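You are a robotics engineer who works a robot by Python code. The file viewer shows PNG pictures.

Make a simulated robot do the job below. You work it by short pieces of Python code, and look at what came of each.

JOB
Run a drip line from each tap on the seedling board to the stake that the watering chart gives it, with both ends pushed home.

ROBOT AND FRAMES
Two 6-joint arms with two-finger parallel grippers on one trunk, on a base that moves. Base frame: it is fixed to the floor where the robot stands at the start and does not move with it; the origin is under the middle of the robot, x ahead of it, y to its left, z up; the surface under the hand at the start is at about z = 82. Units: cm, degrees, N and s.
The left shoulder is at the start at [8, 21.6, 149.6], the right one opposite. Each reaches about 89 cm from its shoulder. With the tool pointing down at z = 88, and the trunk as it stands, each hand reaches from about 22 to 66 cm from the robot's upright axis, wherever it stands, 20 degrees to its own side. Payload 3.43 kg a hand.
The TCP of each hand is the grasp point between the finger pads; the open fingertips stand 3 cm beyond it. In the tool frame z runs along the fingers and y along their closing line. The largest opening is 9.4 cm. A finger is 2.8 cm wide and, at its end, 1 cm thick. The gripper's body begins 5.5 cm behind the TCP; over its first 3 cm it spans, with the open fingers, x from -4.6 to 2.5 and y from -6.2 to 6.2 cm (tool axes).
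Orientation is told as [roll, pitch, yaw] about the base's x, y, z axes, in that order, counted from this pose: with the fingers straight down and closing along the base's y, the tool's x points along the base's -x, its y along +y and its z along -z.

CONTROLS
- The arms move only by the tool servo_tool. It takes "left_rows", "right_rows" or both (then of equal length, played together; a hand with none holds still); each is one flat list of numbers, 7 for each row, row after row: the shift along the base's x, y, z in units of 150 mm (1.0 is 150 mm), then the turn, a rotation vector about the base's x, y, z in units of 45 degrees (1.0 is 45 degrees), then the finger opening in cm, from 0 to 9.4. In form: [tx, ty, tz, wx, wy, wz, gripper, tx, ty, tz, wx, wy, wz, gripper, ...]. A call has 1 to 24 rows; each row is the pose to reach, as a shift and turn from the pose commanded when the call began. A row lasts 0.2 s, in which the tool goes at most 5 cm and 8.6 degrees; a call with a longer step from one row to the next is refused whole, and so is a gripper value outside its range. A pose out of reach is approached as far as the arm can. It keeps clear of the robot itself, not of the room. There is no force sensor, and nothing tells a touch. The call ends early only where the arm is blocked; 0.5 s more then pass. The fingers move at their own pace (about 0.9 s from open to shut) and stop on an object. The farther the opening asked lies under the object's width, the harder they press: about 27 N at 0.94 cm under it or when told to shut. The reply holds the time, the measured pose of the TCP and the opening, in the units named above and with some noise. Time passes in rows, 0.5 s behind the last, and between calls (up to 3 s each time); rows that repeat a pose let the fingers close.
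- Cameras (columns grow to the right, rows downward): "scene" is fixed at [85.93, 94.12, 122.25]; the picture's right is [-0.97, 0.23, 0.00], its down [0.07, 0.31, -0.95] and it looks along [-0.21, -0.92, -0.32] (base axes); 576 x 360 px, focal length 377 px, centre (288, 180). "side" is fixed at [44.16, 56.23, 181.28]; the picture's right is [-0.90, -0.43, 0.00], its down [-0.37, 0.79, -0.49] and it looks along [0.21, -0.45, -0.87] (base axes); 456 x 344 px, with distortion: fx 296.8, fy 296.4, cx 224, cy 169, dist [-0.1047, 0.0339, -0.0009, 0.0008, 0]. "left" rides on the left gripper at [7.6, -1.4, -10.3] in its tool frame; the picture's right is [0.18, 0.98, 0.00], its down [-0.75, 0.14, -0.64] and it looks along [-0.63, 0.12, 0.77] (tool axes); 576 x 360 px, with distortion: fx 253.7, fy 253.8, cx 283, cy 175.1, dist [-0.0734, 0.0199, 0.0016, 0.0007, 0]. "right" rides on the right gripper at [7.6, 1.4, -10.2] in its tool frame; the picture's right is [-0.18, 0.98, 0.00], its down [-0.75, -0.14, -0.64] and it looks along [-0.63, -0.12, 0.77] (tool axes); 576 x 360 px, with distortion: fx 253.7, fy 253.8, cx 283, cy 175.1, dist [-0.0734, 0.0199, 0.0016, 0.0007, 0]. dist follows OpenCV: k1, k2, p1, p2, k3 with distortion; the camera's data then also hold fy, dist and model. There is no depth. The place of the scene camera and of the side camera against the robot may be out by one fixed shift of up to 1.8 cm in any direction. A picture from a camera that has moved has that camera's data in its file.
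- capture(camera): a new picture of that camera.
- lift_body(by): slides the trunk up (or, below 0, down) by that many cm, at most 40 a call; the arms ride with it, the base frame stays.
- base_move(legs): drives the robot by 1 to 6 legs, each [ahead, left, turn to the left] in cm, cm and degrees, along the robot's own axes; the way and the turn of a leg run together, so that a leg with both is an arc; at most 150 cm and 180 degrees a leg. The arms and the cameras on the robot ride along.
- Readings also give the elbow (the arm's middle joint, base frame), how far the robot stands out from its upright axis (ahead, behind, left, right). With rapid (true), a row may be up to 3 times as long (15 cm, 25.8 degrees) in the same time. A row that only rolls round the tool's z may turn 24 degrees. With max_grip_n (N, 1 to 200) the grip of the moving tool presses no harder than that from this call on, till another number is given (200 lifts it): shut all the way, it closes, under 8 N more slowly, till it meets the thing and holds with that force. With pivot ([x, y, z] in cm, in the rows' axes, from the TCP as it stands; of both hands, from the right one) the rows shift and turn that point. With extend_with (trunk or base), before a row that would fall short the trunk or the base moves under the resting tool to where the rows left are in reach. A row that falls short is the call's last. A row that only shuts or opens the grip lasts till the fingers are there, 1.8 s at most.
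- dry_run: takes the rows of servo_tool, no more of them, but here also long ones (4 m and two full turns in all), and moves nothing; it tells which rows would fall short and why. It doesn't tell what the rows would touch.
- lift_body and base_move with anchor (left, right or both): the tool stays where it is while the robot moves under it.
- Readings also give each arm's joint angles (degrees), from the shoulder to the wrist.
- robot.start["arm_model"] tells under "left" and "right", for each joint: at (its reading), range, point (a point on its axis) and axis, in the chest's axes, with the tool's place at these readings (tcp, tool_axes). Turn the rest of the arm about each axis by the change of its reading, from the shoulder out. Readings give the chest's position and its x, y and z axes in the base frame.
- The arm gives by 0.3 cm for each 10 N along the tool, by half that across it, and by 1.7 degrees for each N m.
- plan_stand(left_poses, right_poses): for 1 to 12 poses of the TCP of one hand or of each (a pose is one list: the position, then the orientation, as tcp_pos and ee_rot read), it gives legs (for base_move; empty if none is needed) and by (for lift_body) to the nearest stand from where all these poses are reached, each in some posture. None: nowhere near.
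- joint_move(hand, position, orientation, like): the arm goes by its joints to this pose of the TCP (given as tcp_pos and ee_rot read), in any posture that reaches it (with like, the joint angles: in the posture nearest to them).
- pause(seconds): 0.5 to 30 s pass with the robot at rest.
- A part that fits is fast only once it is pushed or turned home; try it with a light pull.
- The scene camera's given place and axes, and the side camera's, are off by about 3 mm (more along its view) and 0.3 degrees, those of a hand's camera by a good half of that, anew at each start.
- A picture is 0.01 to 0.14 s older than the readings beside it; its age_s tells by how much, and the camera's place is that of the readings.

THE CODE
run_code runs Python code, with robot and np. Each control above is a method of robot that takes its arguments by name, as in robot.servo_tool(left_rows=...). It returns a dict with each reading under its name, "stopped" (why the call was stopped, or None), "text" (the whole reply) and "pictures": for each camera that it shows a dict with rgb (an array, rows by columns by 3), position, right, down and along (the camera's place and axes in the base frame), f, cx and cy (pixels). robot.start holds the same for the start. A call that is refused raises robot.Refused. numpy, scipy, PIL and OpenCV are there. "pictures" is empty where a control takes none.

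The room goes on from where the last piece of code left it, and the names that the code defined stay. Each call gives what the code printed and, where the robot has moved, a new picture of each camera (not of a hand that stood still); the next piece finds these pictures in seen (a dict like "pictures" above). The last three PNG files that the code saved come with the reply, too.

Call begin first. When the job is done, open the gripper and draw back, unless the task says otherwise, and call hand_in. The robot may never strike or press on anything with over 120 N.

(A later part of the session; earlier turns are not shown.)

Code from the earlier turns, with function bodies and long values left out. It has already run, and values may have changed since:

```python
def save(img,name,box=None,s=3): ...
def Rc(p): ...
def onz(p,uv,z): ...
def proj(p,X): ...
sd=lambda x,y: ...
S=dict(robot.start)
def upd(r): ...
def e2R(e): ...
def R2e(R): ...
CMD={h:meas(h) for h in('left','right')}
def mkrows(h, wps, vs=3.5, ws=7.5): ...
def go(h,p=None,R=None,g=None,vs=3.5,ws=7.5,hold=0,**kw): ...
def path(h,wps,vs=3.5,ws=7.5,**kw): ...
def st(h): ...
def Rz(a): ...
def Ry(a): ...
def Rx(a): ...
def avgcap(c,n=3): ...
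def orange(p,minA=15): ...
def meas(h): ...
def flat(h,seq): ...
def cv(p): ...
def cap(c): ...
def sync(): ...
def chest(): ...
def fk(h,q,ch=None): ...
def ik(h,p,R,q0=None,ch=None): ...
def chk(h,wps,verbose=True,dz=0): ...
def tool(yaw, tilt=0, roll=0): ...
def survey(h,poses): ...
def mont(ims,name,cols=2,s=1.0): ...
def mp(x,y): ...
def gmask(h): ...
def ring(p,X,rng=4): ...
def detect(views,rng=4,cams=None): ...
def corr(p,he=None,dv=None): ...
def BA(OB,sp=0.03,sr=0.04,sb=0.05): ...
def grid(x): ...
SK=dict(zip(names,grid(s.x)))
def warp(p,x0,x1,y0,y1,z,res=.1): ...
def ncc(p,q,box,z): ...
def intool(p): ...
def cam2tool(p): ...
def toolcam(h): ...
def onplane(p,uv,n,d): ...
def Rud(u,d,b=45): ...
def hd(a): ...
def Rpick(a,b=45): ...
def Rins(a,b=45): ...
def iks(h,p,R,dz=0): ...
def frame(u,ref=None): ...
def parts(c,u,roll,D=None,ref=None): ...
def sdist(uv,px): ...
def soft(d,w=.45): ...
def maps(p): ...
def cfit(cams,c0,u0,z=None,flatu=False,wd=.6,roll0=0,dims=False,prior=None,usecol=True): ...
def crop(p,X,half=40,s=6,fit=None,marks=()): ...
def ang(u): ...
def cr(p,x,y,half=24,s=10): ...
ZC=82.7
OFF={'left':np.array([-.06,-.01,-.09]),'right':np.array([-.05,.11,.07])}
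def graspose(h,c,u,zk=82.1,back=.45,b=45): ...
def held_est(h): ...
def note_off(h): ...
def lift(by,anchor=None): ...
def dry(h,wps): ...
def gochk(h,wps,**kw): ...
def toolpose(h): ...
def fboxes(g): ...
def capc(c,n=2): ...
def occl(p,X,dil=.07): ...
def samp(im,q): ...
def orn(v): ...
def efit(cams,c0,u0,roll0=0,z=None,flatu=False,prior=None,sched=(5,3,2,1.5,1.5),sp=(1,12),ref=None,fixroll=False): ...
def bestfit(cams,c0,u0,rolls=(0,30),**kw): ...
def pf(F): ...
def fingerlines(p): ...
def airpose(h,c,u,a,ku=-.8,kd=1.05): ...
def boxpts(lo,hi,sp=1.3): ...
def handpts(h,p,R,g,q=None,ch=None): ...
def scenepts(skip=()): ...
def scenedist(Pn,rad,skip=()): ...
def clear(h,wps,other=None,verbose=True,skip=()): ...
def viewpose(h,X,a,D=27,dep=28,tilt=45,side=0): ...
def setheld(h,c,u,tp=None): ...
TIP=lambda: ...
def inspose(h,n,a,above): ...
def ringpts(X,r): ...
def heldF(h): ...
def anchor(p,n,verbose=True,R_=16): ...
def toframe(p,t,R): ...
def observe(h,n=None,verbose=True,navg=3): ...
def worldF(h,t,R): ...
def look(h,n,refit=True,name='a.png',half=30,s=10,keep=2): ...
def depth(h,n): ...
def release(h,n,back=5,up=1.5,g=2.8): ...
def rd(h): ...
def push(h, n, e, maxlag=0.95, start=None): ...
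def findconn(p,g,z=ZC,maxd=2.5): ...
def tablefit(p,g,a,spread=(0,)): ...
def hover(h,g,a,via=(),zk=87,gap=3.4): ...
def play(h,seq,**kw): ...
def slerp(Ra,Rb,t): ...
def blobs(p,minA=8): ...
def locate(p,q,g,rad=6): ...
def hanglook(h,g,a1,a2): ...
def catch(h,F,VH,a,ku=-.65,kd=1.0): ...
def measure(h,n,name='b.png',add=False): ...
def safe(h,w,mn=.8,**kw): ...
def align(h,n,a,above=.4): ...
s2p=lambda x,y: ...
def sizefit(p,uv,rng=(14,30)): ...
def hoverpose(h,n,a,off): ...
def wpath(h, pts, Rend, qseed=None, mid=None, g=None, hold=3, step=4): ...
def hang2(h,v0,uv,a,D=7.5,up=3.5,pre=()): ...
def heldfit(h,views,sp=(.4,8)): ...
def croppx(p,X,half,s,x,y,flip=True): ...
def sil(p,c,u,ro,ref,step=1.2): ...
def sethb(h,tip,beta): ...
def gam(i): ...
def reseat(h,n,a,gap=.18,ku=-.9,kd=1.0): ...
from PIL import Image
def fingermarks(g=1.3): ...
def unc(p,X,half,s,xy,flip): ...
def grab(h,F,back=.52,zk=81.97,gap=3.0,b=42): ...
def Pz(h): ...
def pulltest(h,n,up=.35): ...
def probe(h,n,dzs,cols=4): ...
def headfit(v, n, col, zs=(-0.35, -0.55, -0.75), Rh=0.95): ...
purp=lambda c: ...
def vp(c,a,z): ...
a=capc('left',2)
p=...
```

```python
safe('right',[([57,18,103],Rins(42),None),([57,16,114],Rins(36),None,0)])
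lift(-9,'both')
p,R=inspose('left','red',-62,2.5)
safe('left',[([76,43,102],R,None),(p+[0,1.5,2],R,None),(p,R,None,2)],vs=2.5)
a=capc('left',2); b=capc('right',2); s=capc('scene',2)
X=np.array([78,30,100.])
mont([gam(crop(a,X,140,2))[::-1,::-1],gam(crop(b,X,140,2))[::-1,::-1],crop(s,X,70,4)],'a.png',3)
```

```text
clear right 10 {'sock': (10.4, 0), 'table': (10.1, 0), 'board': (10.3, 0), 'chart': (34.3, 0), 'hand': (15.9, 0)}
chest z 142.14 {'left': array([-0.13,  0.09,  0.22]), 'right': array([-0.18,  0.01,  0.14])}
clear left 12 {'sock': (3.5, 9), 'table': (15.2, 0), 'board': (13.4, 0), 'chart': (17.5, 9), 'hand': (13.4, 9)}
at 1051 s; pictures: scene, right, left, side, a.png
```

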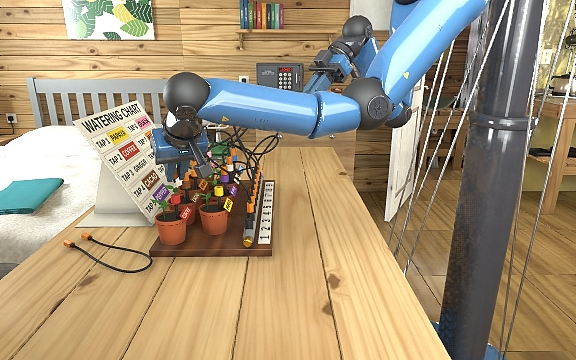

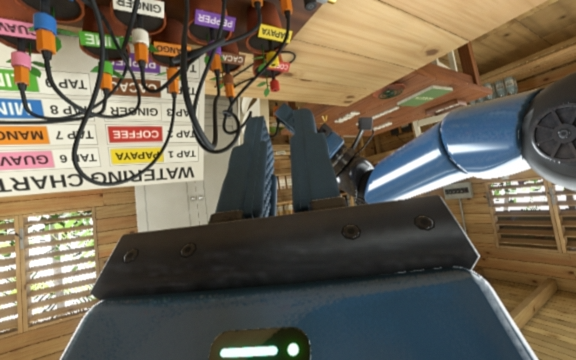

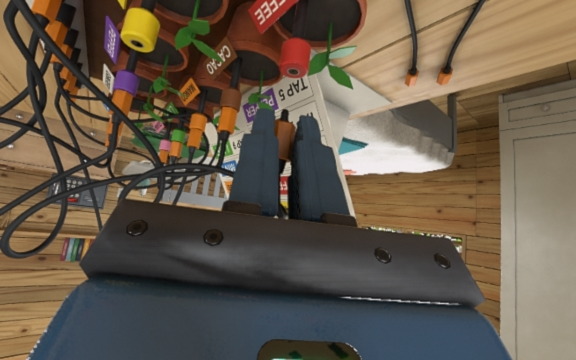

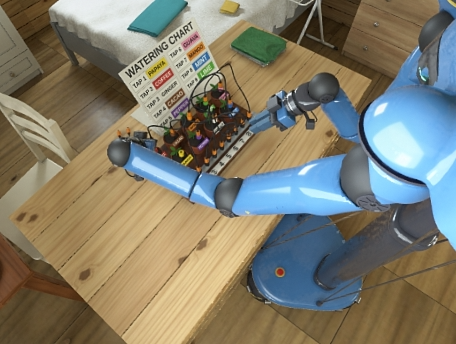

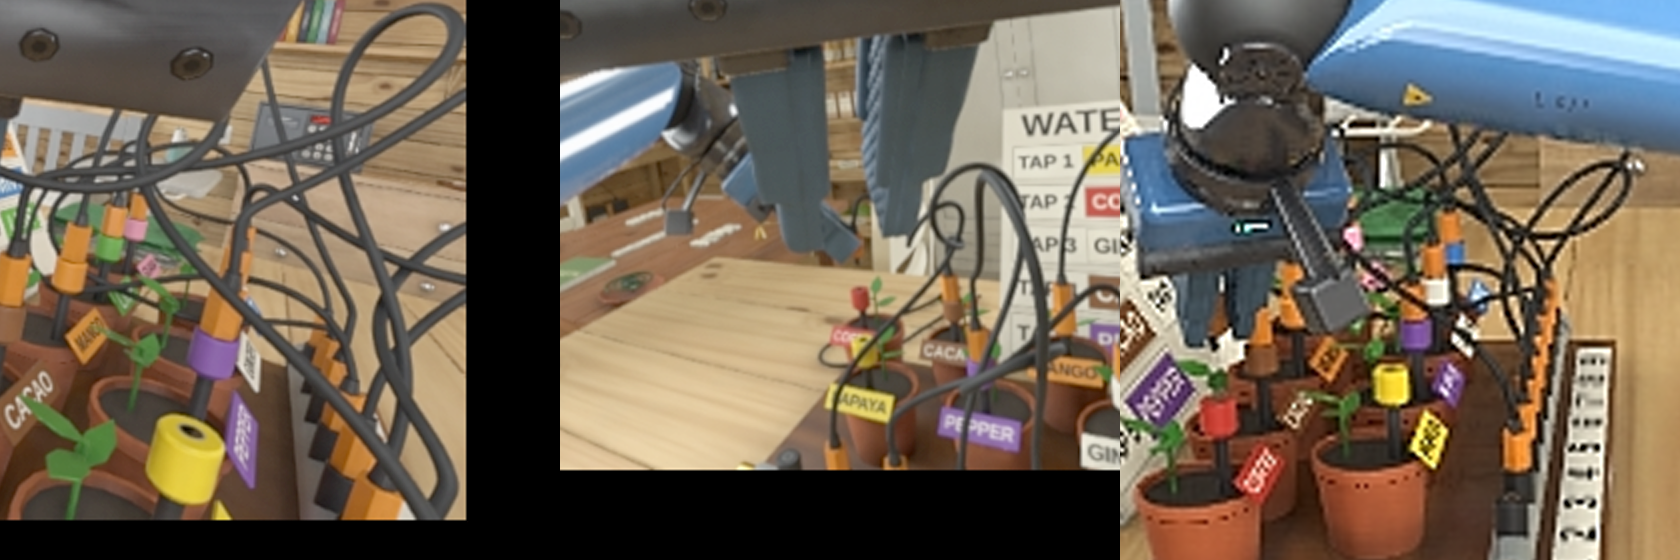

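```python
pv,Rv=viewpose('right',SK['red']+[0,0,1.4],18,30,33,tilt=42); print(pv)
safe('right',[([63,24,115],Rins(30),None),(pv+[-2,-.5,2],Rv,None),(pv,Rv,None,3)],vs=2)
F=measure('left','red'); print(Pz('left'),S['left_finger_gap'])
```

```text
[ 75.98  28.47 109.69]
clear right 15 {'sock': (11.9, 11), 'table': (19.8, 4), 'board': (23.0, 11), 'chart': (27.8, 11), 'hand': (3.4, 11)}
anchor left [-0.08  0.02  0.02] [('yellow', np.float64(0.97), [-0.2, 0.2]), ('red', np.float64(0.96), [0.0, -0.0])]
anchor right [ 0.03 -0.    0.04] [('red', np.float64(0.93), [-0.0, 0.0])]
held left c [-0.62  0.03  2.98] beta 44.2 uy -0.1 tip [0.78 0.02 4.42] roll 20 rms 0.39 [43, 37] [0.01 0.01 0.02 0.23 0.61 4.05]
3.3 1.26
at 1055 s; pictures: scene, right, side, b.png
```

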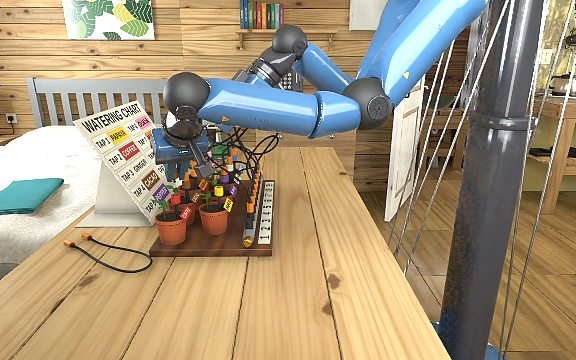

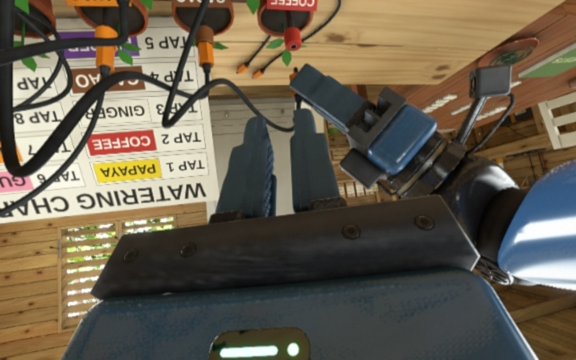

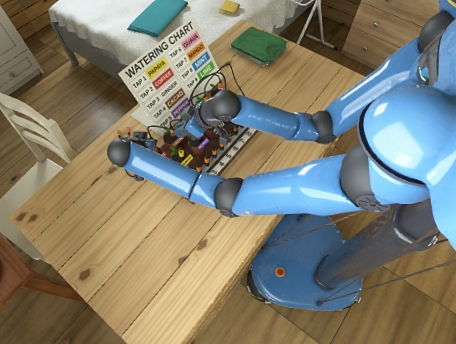

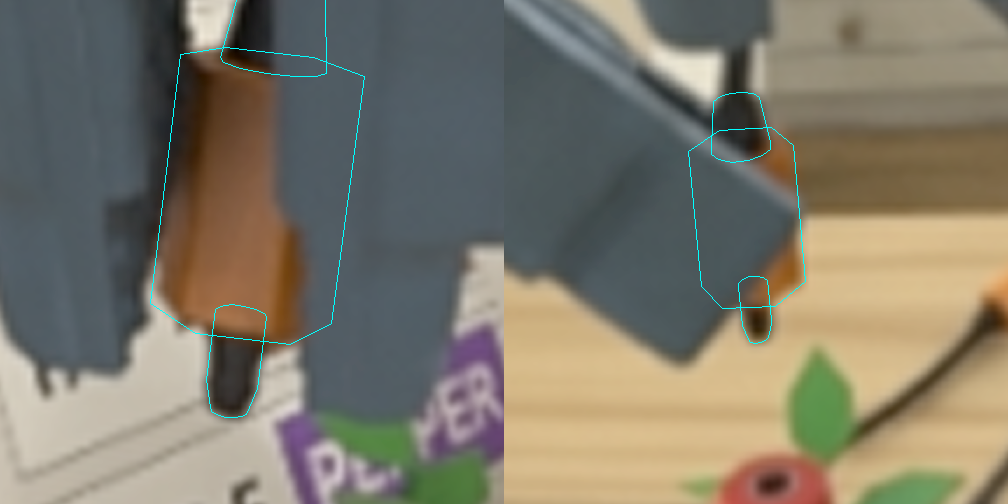

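```python
e,W,ab=align('left','red',-62)
```

```text
clear left 5 {'sock': (1.6, 1), 'table': (13.6, 1), 'board': (11.8, 1), 'chart': (16.6, 1), 'hand': (4.1, 0)}
held left c [-0.63  0.02  2.94] beta 43.6 uy 0.0 tip [0.76 0.02 4.4 ] roll 32 rms 0.39 [43, 32, 37] [0.01 0.01 0.01 0.24 0.49 2.9 ]
tip-socket [-0.07 -0.12  0.41] axis [ 0.3 -0.8] tool-cmd [-0.03 -0.09 -0.02] anch 2 0
at 1061 s; pictures: scene, left, side, a.png
```

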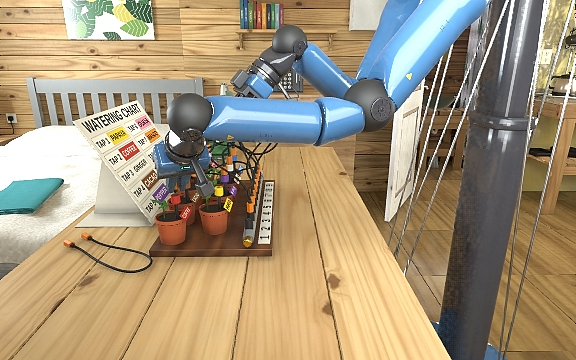

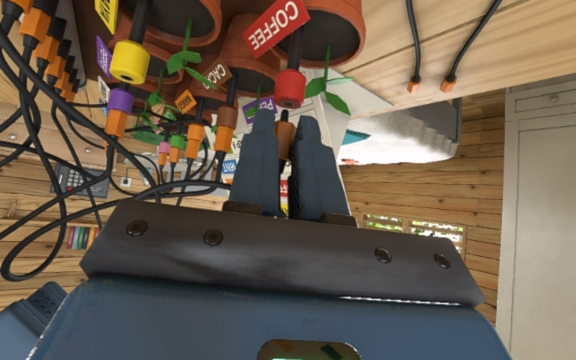

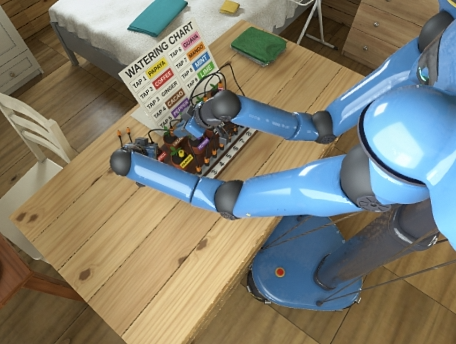

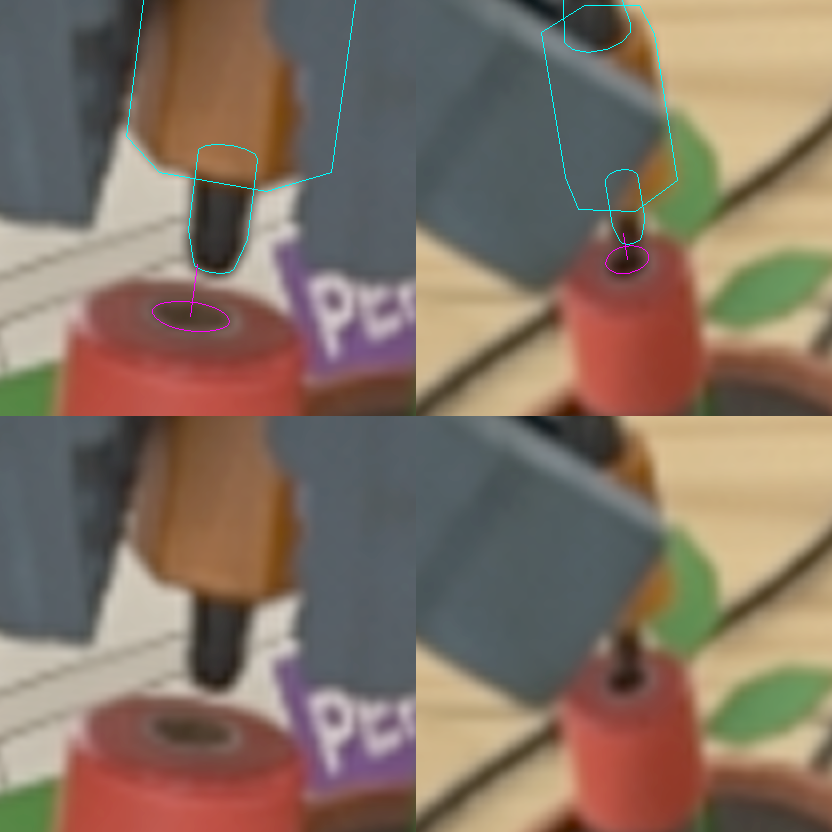

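```python
print(push('left','red',e))
```

```text
cmd depth 0.55 real 0.29 lag [ 0.11 -0.05  0.26] gap 1.26
cmd depth 1.15 real 0.58 lag [-0.01  0.01  0.57] gap 1.26
cmd depth 1.45 real 0.95 lag [ 0.03 -0.09  0.5 ] gap 1.26
cmd depth 1.60 real 0.95 lag [ 0.02 -0.09  0.65] gap 1.26
cmd depth 0.75 real 0.91 lag [ 0.04 -0.08 -0.15] gap 1.26
cmd depth 0.95 real 0.92 lag [ 0.07 -0.06  0.03] gap 1.26
True
at 1069 s; pictures: scene, left, side, b.png
```

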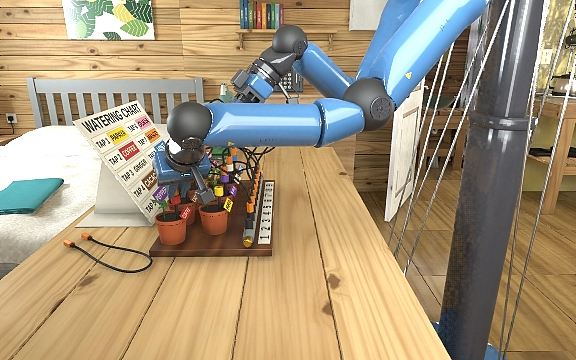

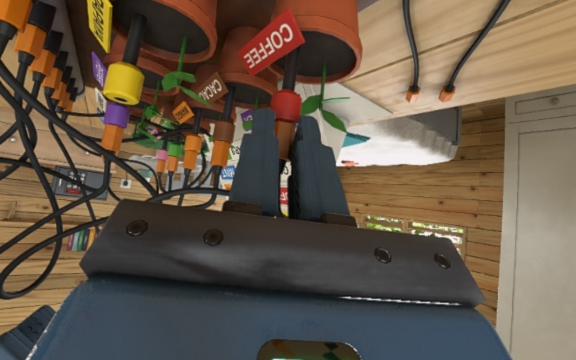

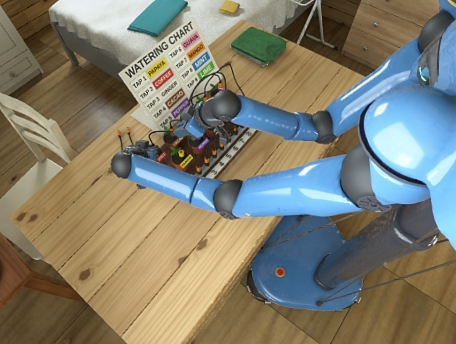

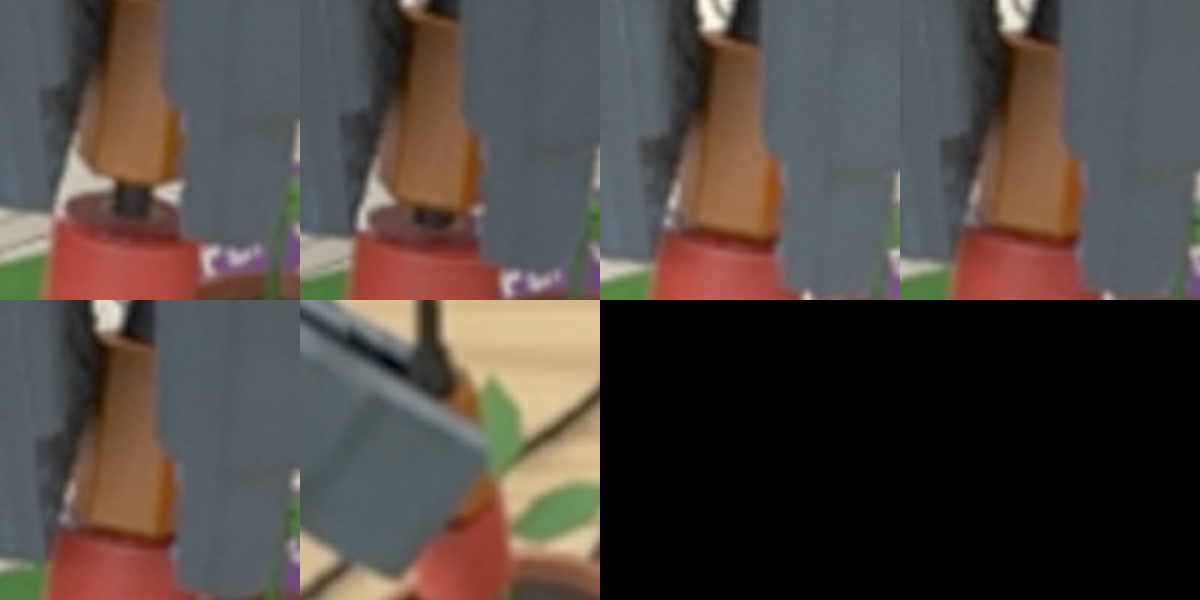

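```python
p,R=CMD['right']; safe('right',[(p+[-3,-1,3],R,None),([63,24,115],Rins(30),None),([57,14,114],Rins(36),None),([58,-4,108],Rins(50),5),([63,-18,102],Rins(60),5,0)],vs=3)
release('left','red',3,2)
p,R=CMD['left']; safe('left',[(p+[-4,8,2],R,None),([76,52,101],Rins(-50),None,2)],mn=.5,vs=2)
a=capc('left',2); s=capc('scene',2)
X=np.array([80,28,98.])
mont([gam(crop(a,X,140,2))[::-1,::-1],crop(s,X,70,4),gam(crop(a,SK['red']+[0,0,1],35,8))[::-1,::-1]],'a.png',3)
for b_ in(50,60,70):
  for dz in(-4,-8,-12,-16):
    p,R=graspose('left',[97.6,43.6],hd(-20),82,.3,b_); print(b_,dz,iks('left',p,R,dz)[:1])
```

```text
clear right 27 {'sock': (13.1, 0), 'table': (17.1, 26), 'board': (17.5, 26), 'chart': (29.8, 0), 'hand': (6.8, 0)}
chk right n 15 worst margin -0.5 (7, array([-27.,  -9.,   0., 148.,   9., -94.,  -8.])) end q [  36.    3.    0.  113.   49. -112.  -75.] elbow z 105.6 jump 14
right hand would fall short: row 6, 7, 8, 9, 10 (row 6: joint 3 at its end (1 is at the shoulder); short by 3.1 cm and 2.0 degrees; another posture of the arm reaches the last pose; with extend_with the robot looks for a place from which the rows are in reach)
Traceback (most recent call last):
  File "code222", line 1, in <module>
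    p,R=CMD['right']; safe('right',[(p+[-3,-1,3],R,None),([63,24,115],Rins(30),None),([57,14,114],Rins(36),None),([58,-4,108],Rins(50),5),([63,-18,102],Rins(60),5,0)],vs=3)
                      ~~~~^^^^^^^^^^^^^^^^^^^^^^^^^^^^^^^^^^^^^^^^^^^^^^^^^^^^^^^^^^^^^^^^^^^^^^^^^^^^^^^^^^^^^^^^^^^^^^^^^^^^^^^^^^^^^^^^^^^^^^^^^^^^^^^^^^^^^^^^^^^^^^^^^^
  File "code55", line 16, in safe
    gochk(h,w,**kw); note_off(h)
    ~~~~~^^^^^^^^^^
  File "code30", line 5, in gochk
    chk(h,wps); print(r['text']); raise RuntimeError('path not ok')
                                  ^^^^^^^^^^^^^^^^^^^^^^^^^^^^^^^^^
RuntimeError: path not ok
at 1069 s; pictures: scene, side
```

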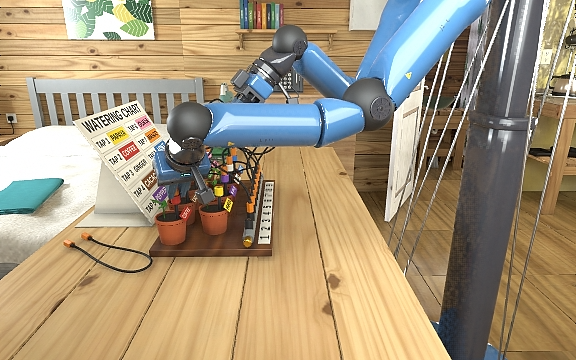

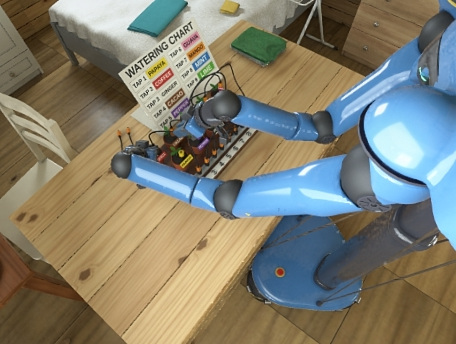

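```python
p,R=CMD['right']; safe('right',[(p+[-3,-1,3],R,None),([63,24,115],Rins(30),None),([58,16,112],Rins(38),None),([59,4,104],Rins(48),None),([62,-10,101],Rins(45),5),([66,-28,104],Rins(28),5,0)],vs=3)
release('left','red',3,2)
p,R=CMD['left']; safe('left',[(p+[-4,8,2],R,None),([76,52,101],Rins(-50),None,2)],mn=.5,vs=2)
a=capc('left',2); s=capc('scene',2)
X=np.array([80,28,98.])
mont([gam(crop(a,X,140,2))[::-1,::-1],crop(s,X,70,4),gam(crop(a,SK['red']+[0,0,1],35,8))[::-1,::-1]],'a.png',3)
for b_ in(50,60,70):
  for dz in(-4,-8,-12,-16):
    p,R=graspose('left',[97.6,43.6],hd(-20),82,.3,b_); print(b_,dz,iks('left',p,R,dz)[:1])
```

```text
clear right 31 {'sock': (11.4, 20), 'table': (16.1, 22), 'board': (14.6, 22), 'chart': (29.8, 0), 'hand': (6.8, 0)}
clear left 9 {'sock': (4.6, 0), 'table': (14.7, 0), 'board': (12.9, 0), 'chart': (21.6, 0), 'hand': (31.1, 0)}
50 -4 []
50 -8 [([14.0, 53.0, 0.0, 17.0, 34.0, -40.0, 125.0], 15)]
50 -12 [([14.0, 45.0, 0.0, 40.0, 27.0, -54.0, 135.0], 37)]
50 -16 [([14.0, 44.0, 0.0, 50.0, 25.0, -61.0, 140.0], 32)]
60 -4 []
60 -8 []
60 -12 [([13.0, 57.0, 0.0, 21.0, 20.0, -53.0, 139.0], 19)]
60 -16 [([13.0, 52.0, 0.0, 38.0, 17.0, -65.0, 143.0], 29)]
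70 -4 []
70 -8 []
70 -12 []
70 -16 []
at 1079 s; pictures: scene, right, left, side, a.png
```

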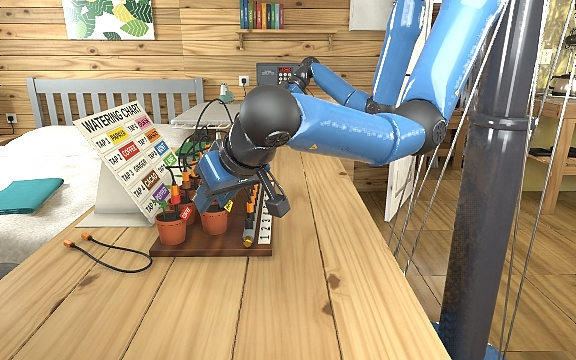

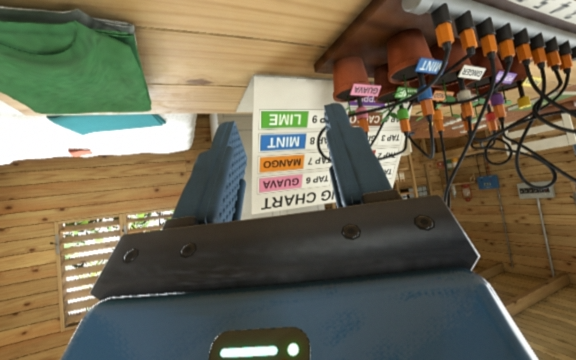

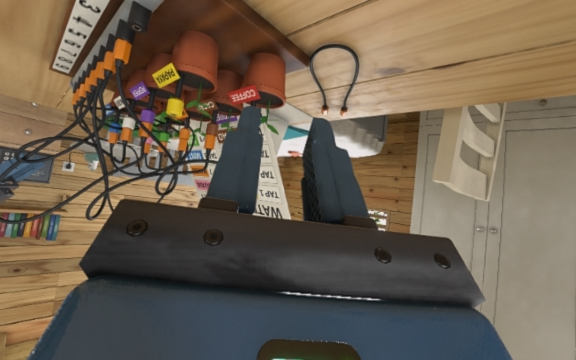

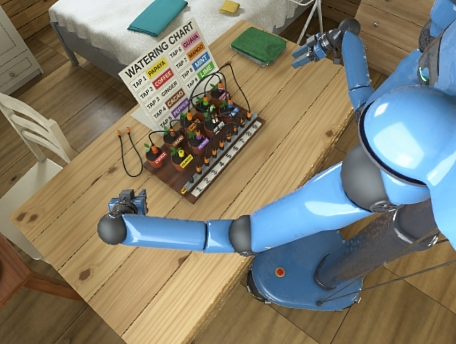

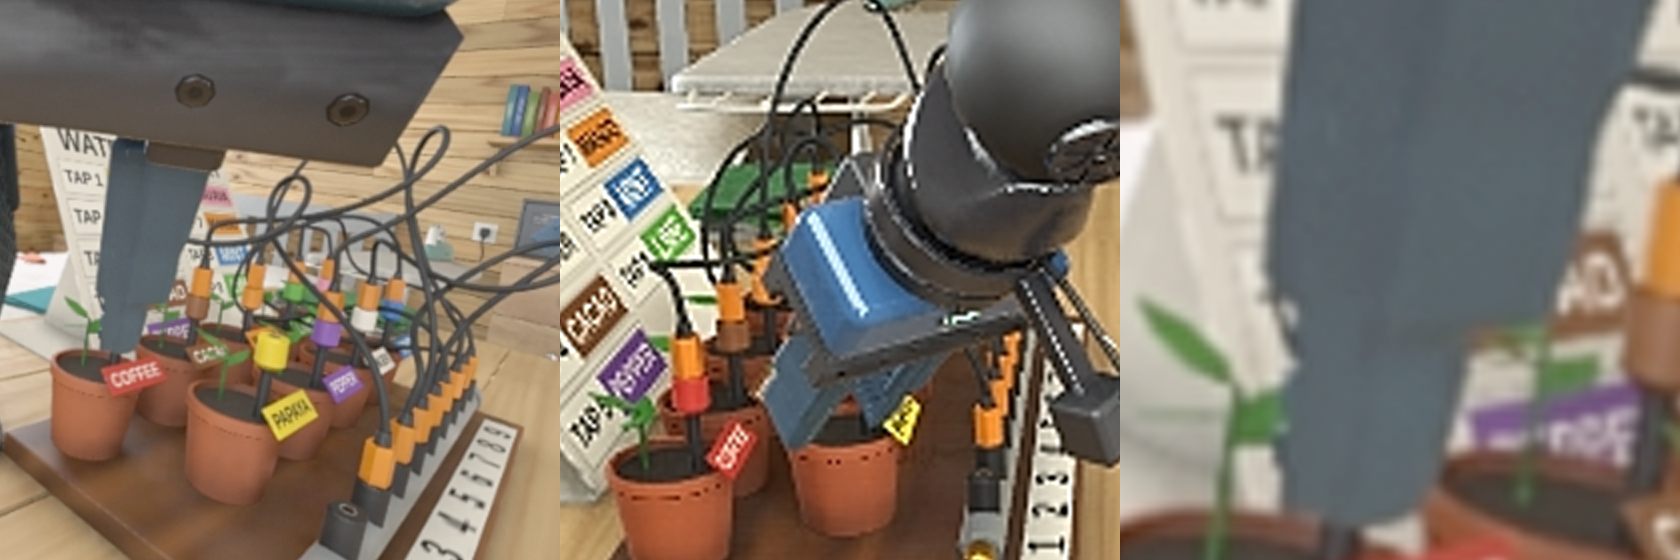

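```python
R=Rpick(-20,55)
w=wpath('left',[[78,54,103],[84,52,103]],R,g=2.5,hold=1); chk('left',w); cl=clear('left',w); print(dry('left',w)['text'][:200])
assert min(v[0] for v in cl.values())>3
gochk('left',w); note_off('left')
lift(-12); print(CMD['left'][0],CMD['right'][0])
p,R=graspose('left',[97.6,43.6],hd(-20),86,.3,55); w=[(p,R,None,3)]; chk('left',w); clear('left',w); print(dry('left',w)['text'][:200])
```

```text
chk left n 24 worst margin 16.8 (0, array([ 36.,  24.,   0.,  82.,  45., -98., -70.])) end q [ 26.  29.   0.  82.  24. -85. 138.] elbow z 110.5 jump 13
clear left 35 {'sock': (15.3, 33), 'table': (16.2, 0), 'board': (18.3, 0), 'chart': (31.2, 33), 'hand': (31.1, 0)}
left hand would fall short: row 16, 17, 18 (row 16: joint 6 at its end (1 is at the shoulder); short by 0.2 cm and 63.0 degrees; another posture of the arm reaches the last pose; with extend_with the 
chk left n 24 worst margin 16.8 (0, array([ 36.,  24.,   0.,  82.,  45., -98., -70.])) end q [ 26.  29.   0.  82.  24. -85. 138.] elbow z 110.5 jump 13
left hand would fall short: row 16, 17, 18 (row 16: joint 6 at its end (1 is at the shoulder); short by 0.2 cm and 63.0 degrees; another posture of the arm reaches the last pose; with extend_with the robot looks for a place from which the rows are in reach)
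Traceback (most recent call last):
  File "code224", line 4, in <module>
    gochk('left',w); note_off('left')
    ~~~~~^^^^^^^^^^
  File "code30", line 5, in gochk
    chk(h,wps); print(r['text']); raise RuntimeError('path not ok')
                                  ^^^^^^^^^^^^^^^^^^^^^^^^^^^^^^^^^
RuntimeError: path not ok
at 1079 s; pictures: scene, side
```

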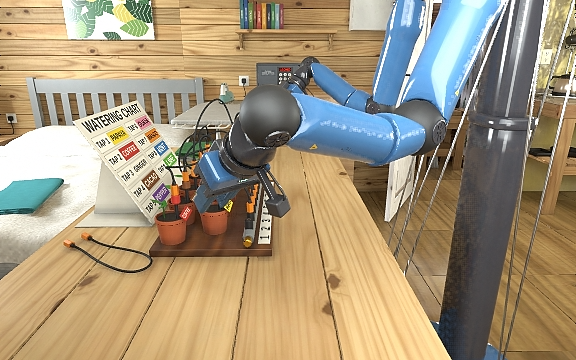

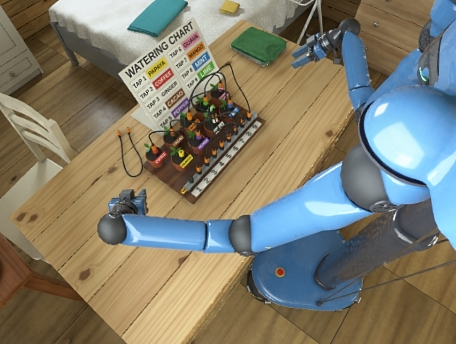

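```python
k=len(w)//2; gochk('left',w[:k]); gochk('left',w[k:]); note_off('left')
lift(-12); print(CMD['left'][0],CMD['right'][0])
p,R=graspose('left',[97.6,43.6],hd(-20),86,.3,55); w=[(p,R,None,3)]; chk('left',w); clear('left',w); print(dry('left',w)['text'][:200])
```

```text
chest z 129.86 {'left': array([-0.21,  0.05,  0.34]), 'right': array([-0.17,  0.07,  0.24])}
[84.   52.   90.87] [ 66.   -28.    91.87]
chk left n 7 worst margin 30.1 (4, array([ 14.,  47.,   0.,  45.,  21., -64., 142.])) end q [ 14.  47.   0.  45.  21. -64. 142.] elbow z 101.0 jump 13
clear left 10 {'sock': (3.5, 6), 'table': (4.2, 6), 'board': (4.9, 5), 'chart': (16.8, 6), 'hand': (31.1, 0)}
every row is in reach
at 1090 s; pictures: scene, right, left, side
```

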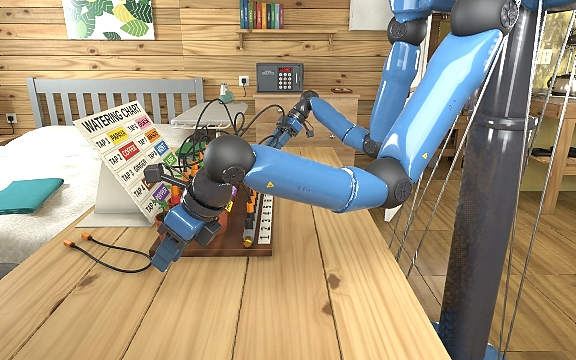

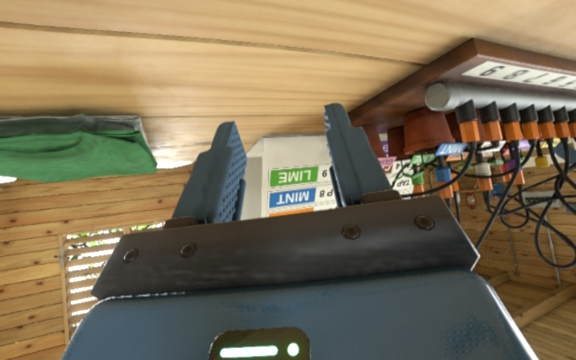

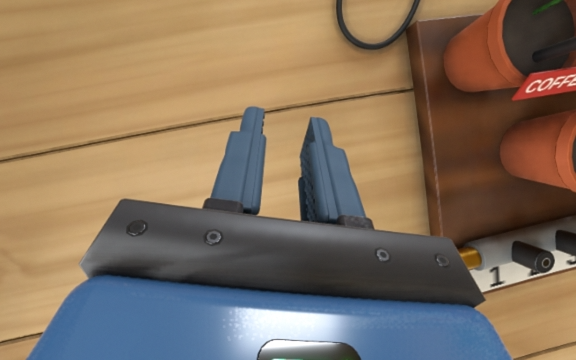

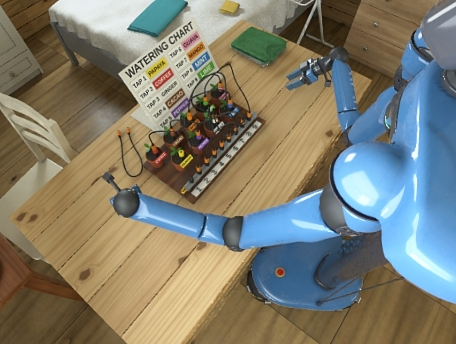

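```python
safe('left',[([92,49,90],R,None),(p,R,None,3)],vs=2)
c=capc('left',3); G=np.array([97.6,43.6,82.25])
save(crop(c,G,70,5,None,[G[None],np.array([G-3*hd(-20),G+3*hd(-20)])]),'a.png',None,1); print(proj(c,G))
```

```text
clear left 10 {'sock': (3.5, 6), 'table': (4.2, 6), 'board': (5.0, 6), 'chart': (16.8, 6), 'hand': (31.1, 0)}
[275.1  148.51]
at 1092 s; pictures: scene, left, side, a.png
```

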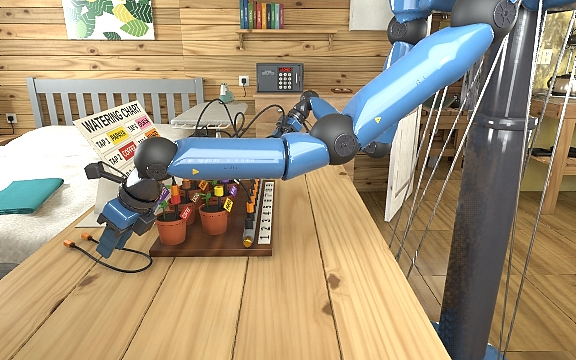

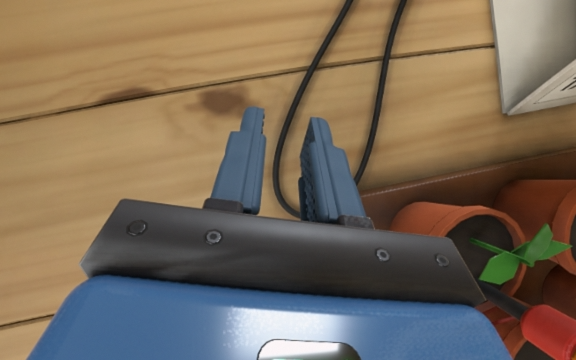

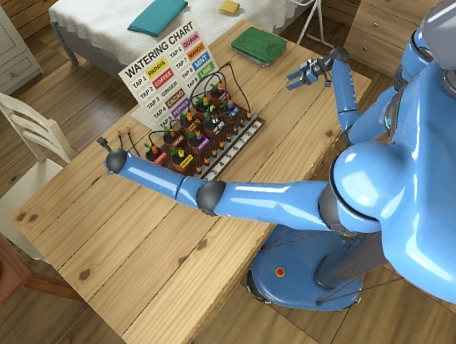

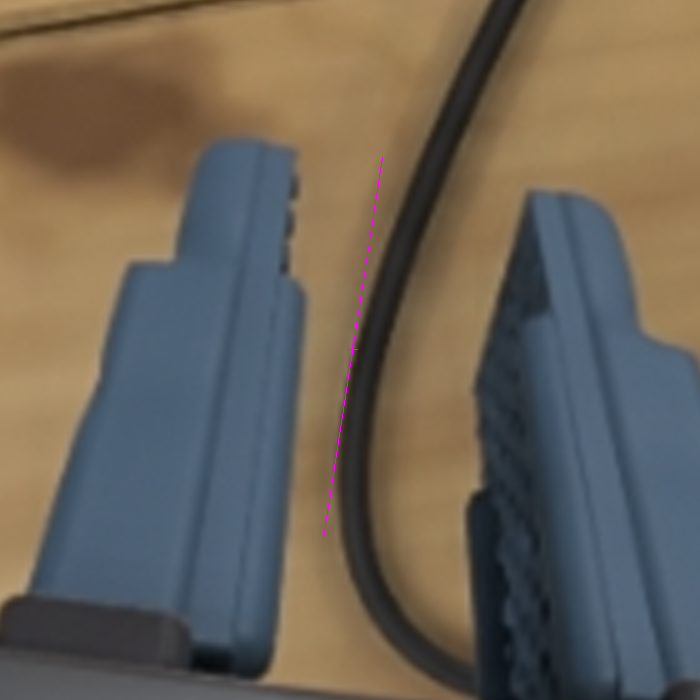

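```python
G2=G+.28*hd(-110); p,R=graspose('left',G2,hd(-20),81.95,.2,55); w=[(p,R,None,3)]; cl=clear('left',w); assert cl['sock'][0]>1 and cl['board'][0]>1
gochk('left',w,vs=1); im=[cr(capc('left',1),283,140,50,4)]; print(rd('left')-CMD['left'][0]-OFF['left'])
go('left',g=0,hold=1); print(S['left_finger_gap']); im.append(cr(capc('left',1),283,140,50,4))
go('left',p+[0,0,2],vs=1,hold=2); print(S['left_finger_gap']); im.append(cr(capc('left',1),283,140,50,4)); mont(im,'a.png',3)
```

```text
clear left 5 {'sock': (1.6, 1), 'table': (0.1, 1), 'board': (2.6, 1), 'chart': (15.6, 1), 'hand': (31.1, 0)}
[ 0.03 -0.    0.08]
0.37
0.37
at 1096 s; pictures: scene, left, side, a.png
```

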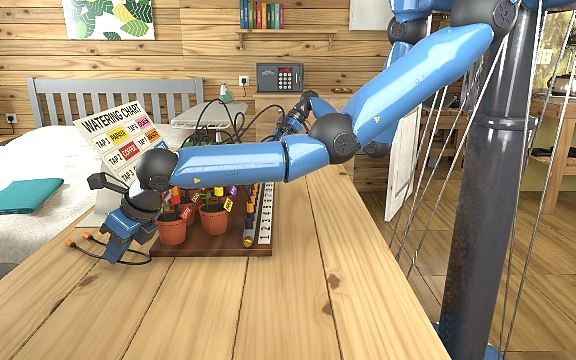

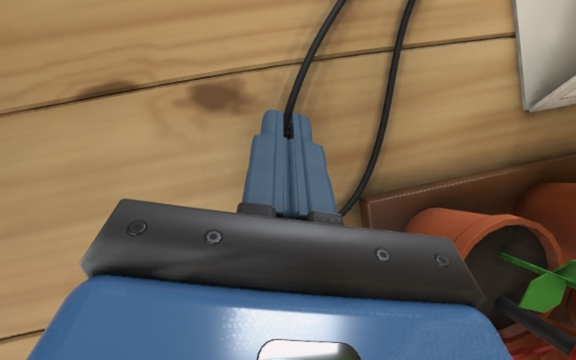

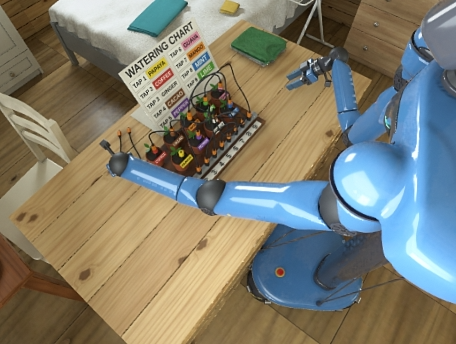

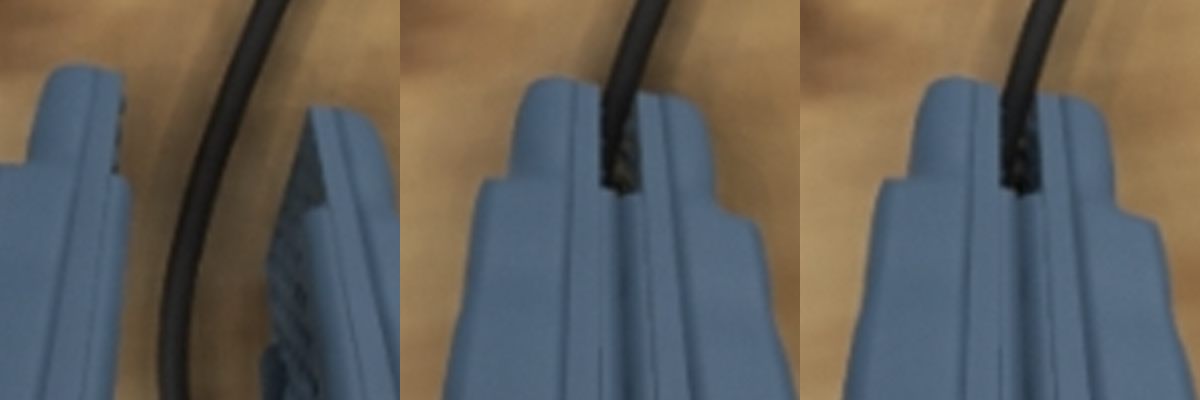

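```python
z=CMD['left'][0][2]
safe('left',[([92,53,z],R,None),([82,58,z],R,None,1)],vs=2)
lift(9,'left')
safe('left',[([62,59,z],R,None),([62,59,z-1.7],R,None,2)],mn=.2,vs=2.5)
go('left',g=2.6,hold=1); go('left',CMD['left'][0]+[0,0,6],vs=2,hold=1); note_off('left')
s=capc('scene',2)
for uv,A in blobs(s):
    X=onz(s,uv,ZC)
    if X[1]>41 and 45<X[0]<115 and A>30: print(uv,A,X)
```

```text
clear left 11 {'sock': (3.9, 0), 'table': (2.1, 0), 'board': (5.6, 0), 'chart': (18.1, 0), 'hand': (31.1, 0)}
chest z 138.88 {'left': array([-0.16, -0.07,  0.41]), 'right': array([-0.11,  0.05,  0.24])}
clear left 12 {'sock': (17.8, 0), 'table': (0.5, 9), 'board': (16.3, 0), 'chart': (34.7, 0), 'hand': (31.1, 0)}
[202.19 291.71] 208 [79.25 52.19 82.7 ]
at 1106 s; pictures: scene, right, left, side
```

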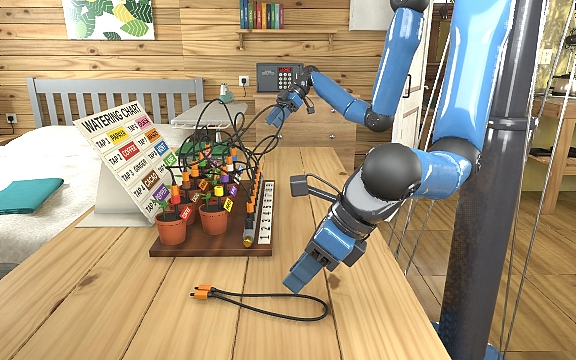

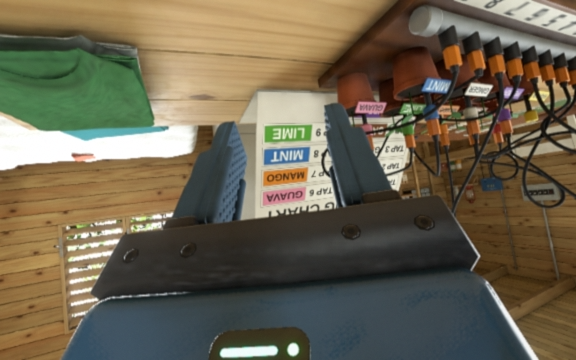

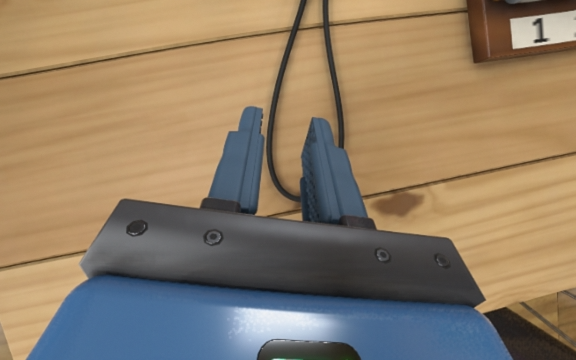

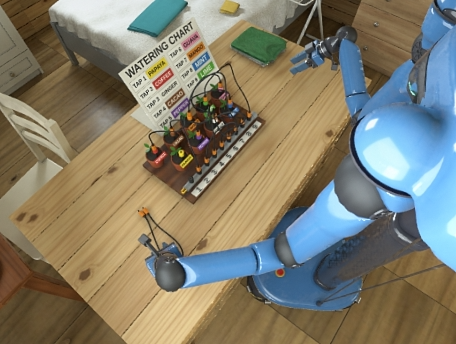

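```python
p,R=graspose('left',[79.3,52.3],hd(-22),87,.5,42); safe('left',[(p+[-6,2,1],R,4.5),(p,R,None,3)],vs=2.5)
c=capc('left',3); save(crop(c,np.array([78.5,52.5,82.7]),70,6),'a.png',None,1)
for uv,A in blobs(c): print(uv,A,onz(c,uv,ZC))
```

```text
clear left 11 {'sock': (13.1, 7), 'table': (5.2, 7), 'board': (11.0, 7), 'chart': (29.9, 7), 'hand': (31.1, 0)}
[450.14  15.26] 2116 [89.8 30.8 82.7]
[548.23   6.32] 294 [89.54 17.23 82.7 ]
[533.3  80.8] 4261 [81.33 23.17 82.7 ]
[395.5  21. ] 16 [89.8  37.36 82.7 ]
[427.7   66.86] 488 [84.65 35.56 82.7 ]
[462.73  64.28] 64 [84.36 31.42 82.7 ]
[455.33 120.11] 692 [79.01 34.46 82.7 ]
[428. 123.] 9 [79.29 37.51 82.7 ]
[268.68 157.29] 600 [79.38 52.63 82.7 ]
[290.89 157.32] 590 [78.98 50.87 82.7 ]
[443.65 179.78] 37 [73.93 37.69 82.7 ]
[475.15 197.06] 514 [71.61 34.9  82.7 ]
[560.62 225.67] 95 [66.43 26.02 82.7 ]
[475.  235.6] 582 [68.32 36.11 82.7 ]
[457.33 231.99] 75 [69.14 37.83 82.7 ]
[536.5 234. ] 32 [66.49 29.22 82.7 ]
[489. 251.] 9 [66.58 35.1  82.7 ]
[481. 254.] 9 [66.59 36.03 82.7 ]
at 1109 s; pictures: scene, left, side, a.png
```

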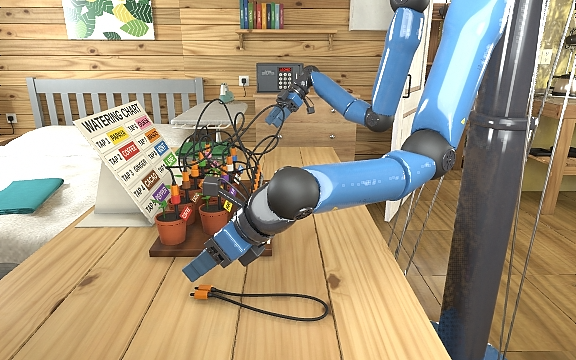

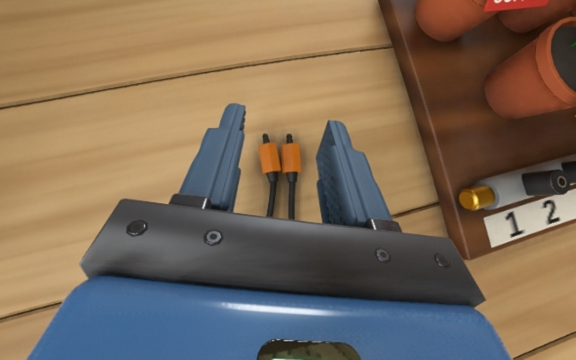

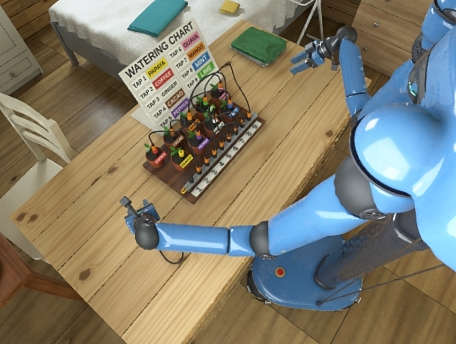

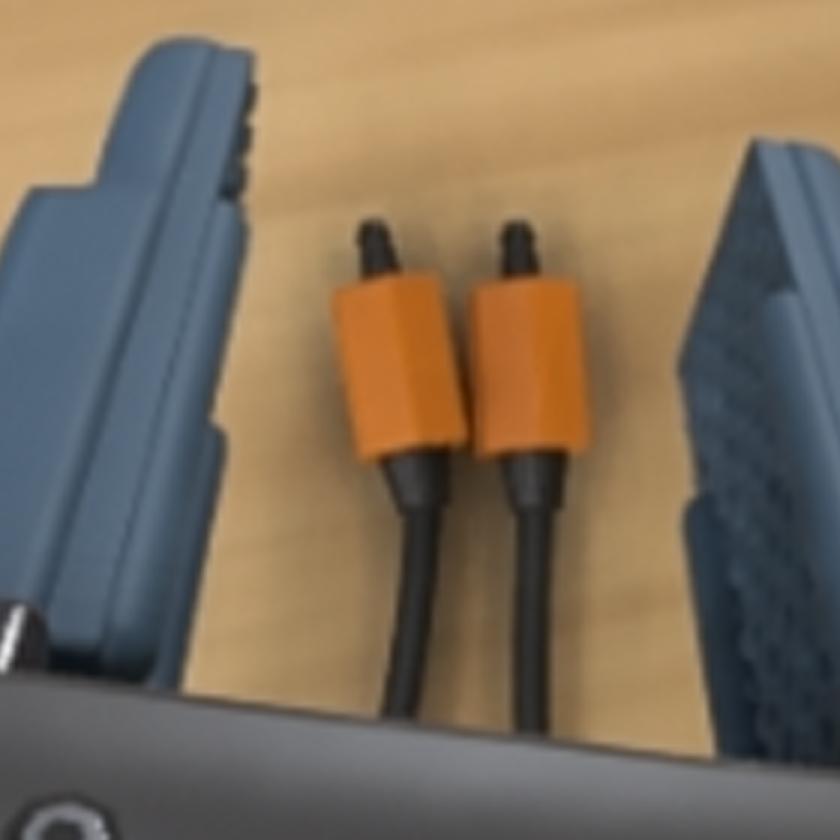

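```python
s=capc('scene',3)
for uv in((225,299),(245,306),(265,313),(285,318),(245,296),(265,295),(285,295)): print(uv,onz(s,uv,82.25))
G=onz(s,(262,312),82.25); p,R=graspose('left',G,hd(-25),85.5,.2,55); safe('left',[(p,R,2.2,3)],vs=2)
c=capc('left',3); save(crop(c,G,70,5,None,[G[None],np.array([G-3*hd(-25),G+3*hd(-25)])]),'a.png',None,1); print(G)
```

```text
(225, 299) [74.99 53.84 82.25]
(245, 306) [71.32 55.91 82.25]
(265, 313) [67.85 57.87 82.25]
(285, 318) [64.56 59.23 82.25]
(245, 296) [71.54 53.09 82.25]
(265, 295) [67.99 52.92 82.25]
(285, 295) [64.41 53.05 82.25]
clear left 8 {'sock': (15.6, 0), 'table': (3.7, 4), 'board': (12.9, 0), 'chart': (32.4, 0), 'hand': (31.1, 0)}
[68.36 57.59 82.25]
at 1111 s; pictures: scene, left, side, a.png
```

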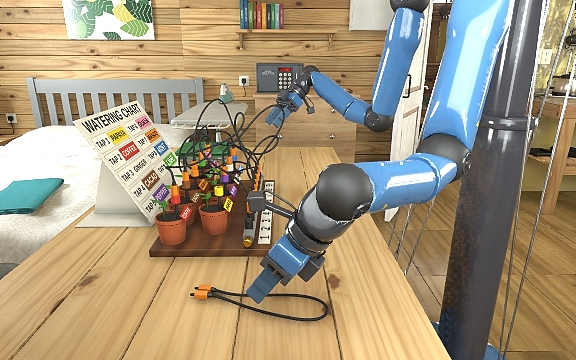

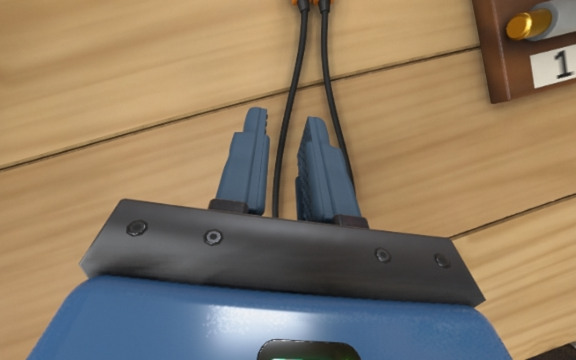

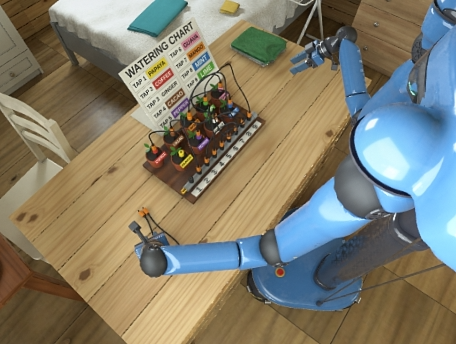

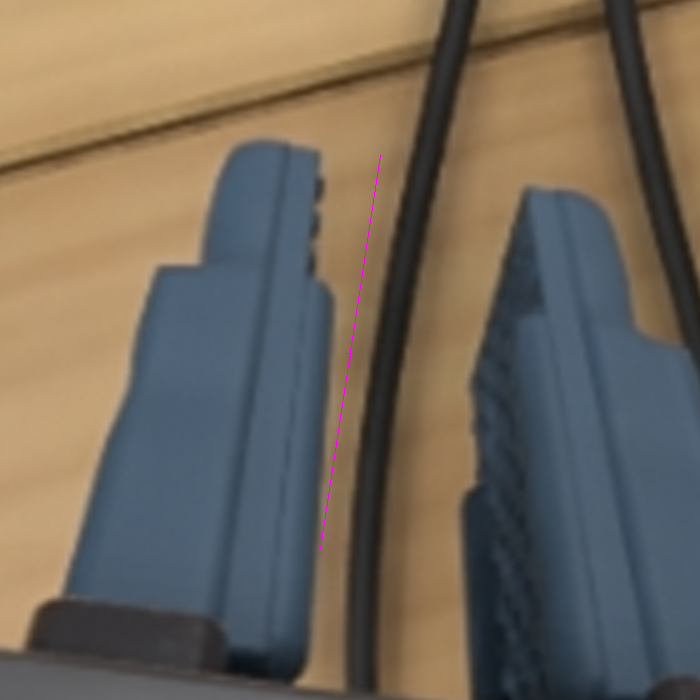

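```python
G2=G+.55*hd(-115); p,R=graspose('left',G2,hd(-25),81.97,.2,55); gochk('left',[(p,R,None,3)],vs=1)
go('left',g=0,hold=1); print(S['left_finger_gap'])
safe('left',[(p+[0,0,2],R,None),(p+[-1,7,2],Rpick(-12,55),None),(p+[-3,8,1],Rpick(-12,55),None),(p+[-3,8,.3],Rpick(-12,55),None,2)],mn=.2,vs=1.5)
go('left',g=2.4,hold=1); go('left',CMD['left'][0]+[0,0,6],vs=2,hold=1); note_off('left')
s=capc('scene',2)
for uv,A in blobs(s):
    X=onz(s,uv,ZC)
    if X[1]>41 and 45<X[0]<115 and A>30: print(uv,A,X)
```

```text
0.39
clear left 8 {'sock': (20.8, 0), 'table': (0.5, 5), 'board': (16.3, 0), 'chart': (39.9, 0), 'hand': (31.1, 0)}
[215.71 291.48] 111 [76.84 52.2  82.7 ]
[211.7  325.14] 64 [76.13 61.09 82.7 ]
at 1117 s; pictures: scene, left, side
```

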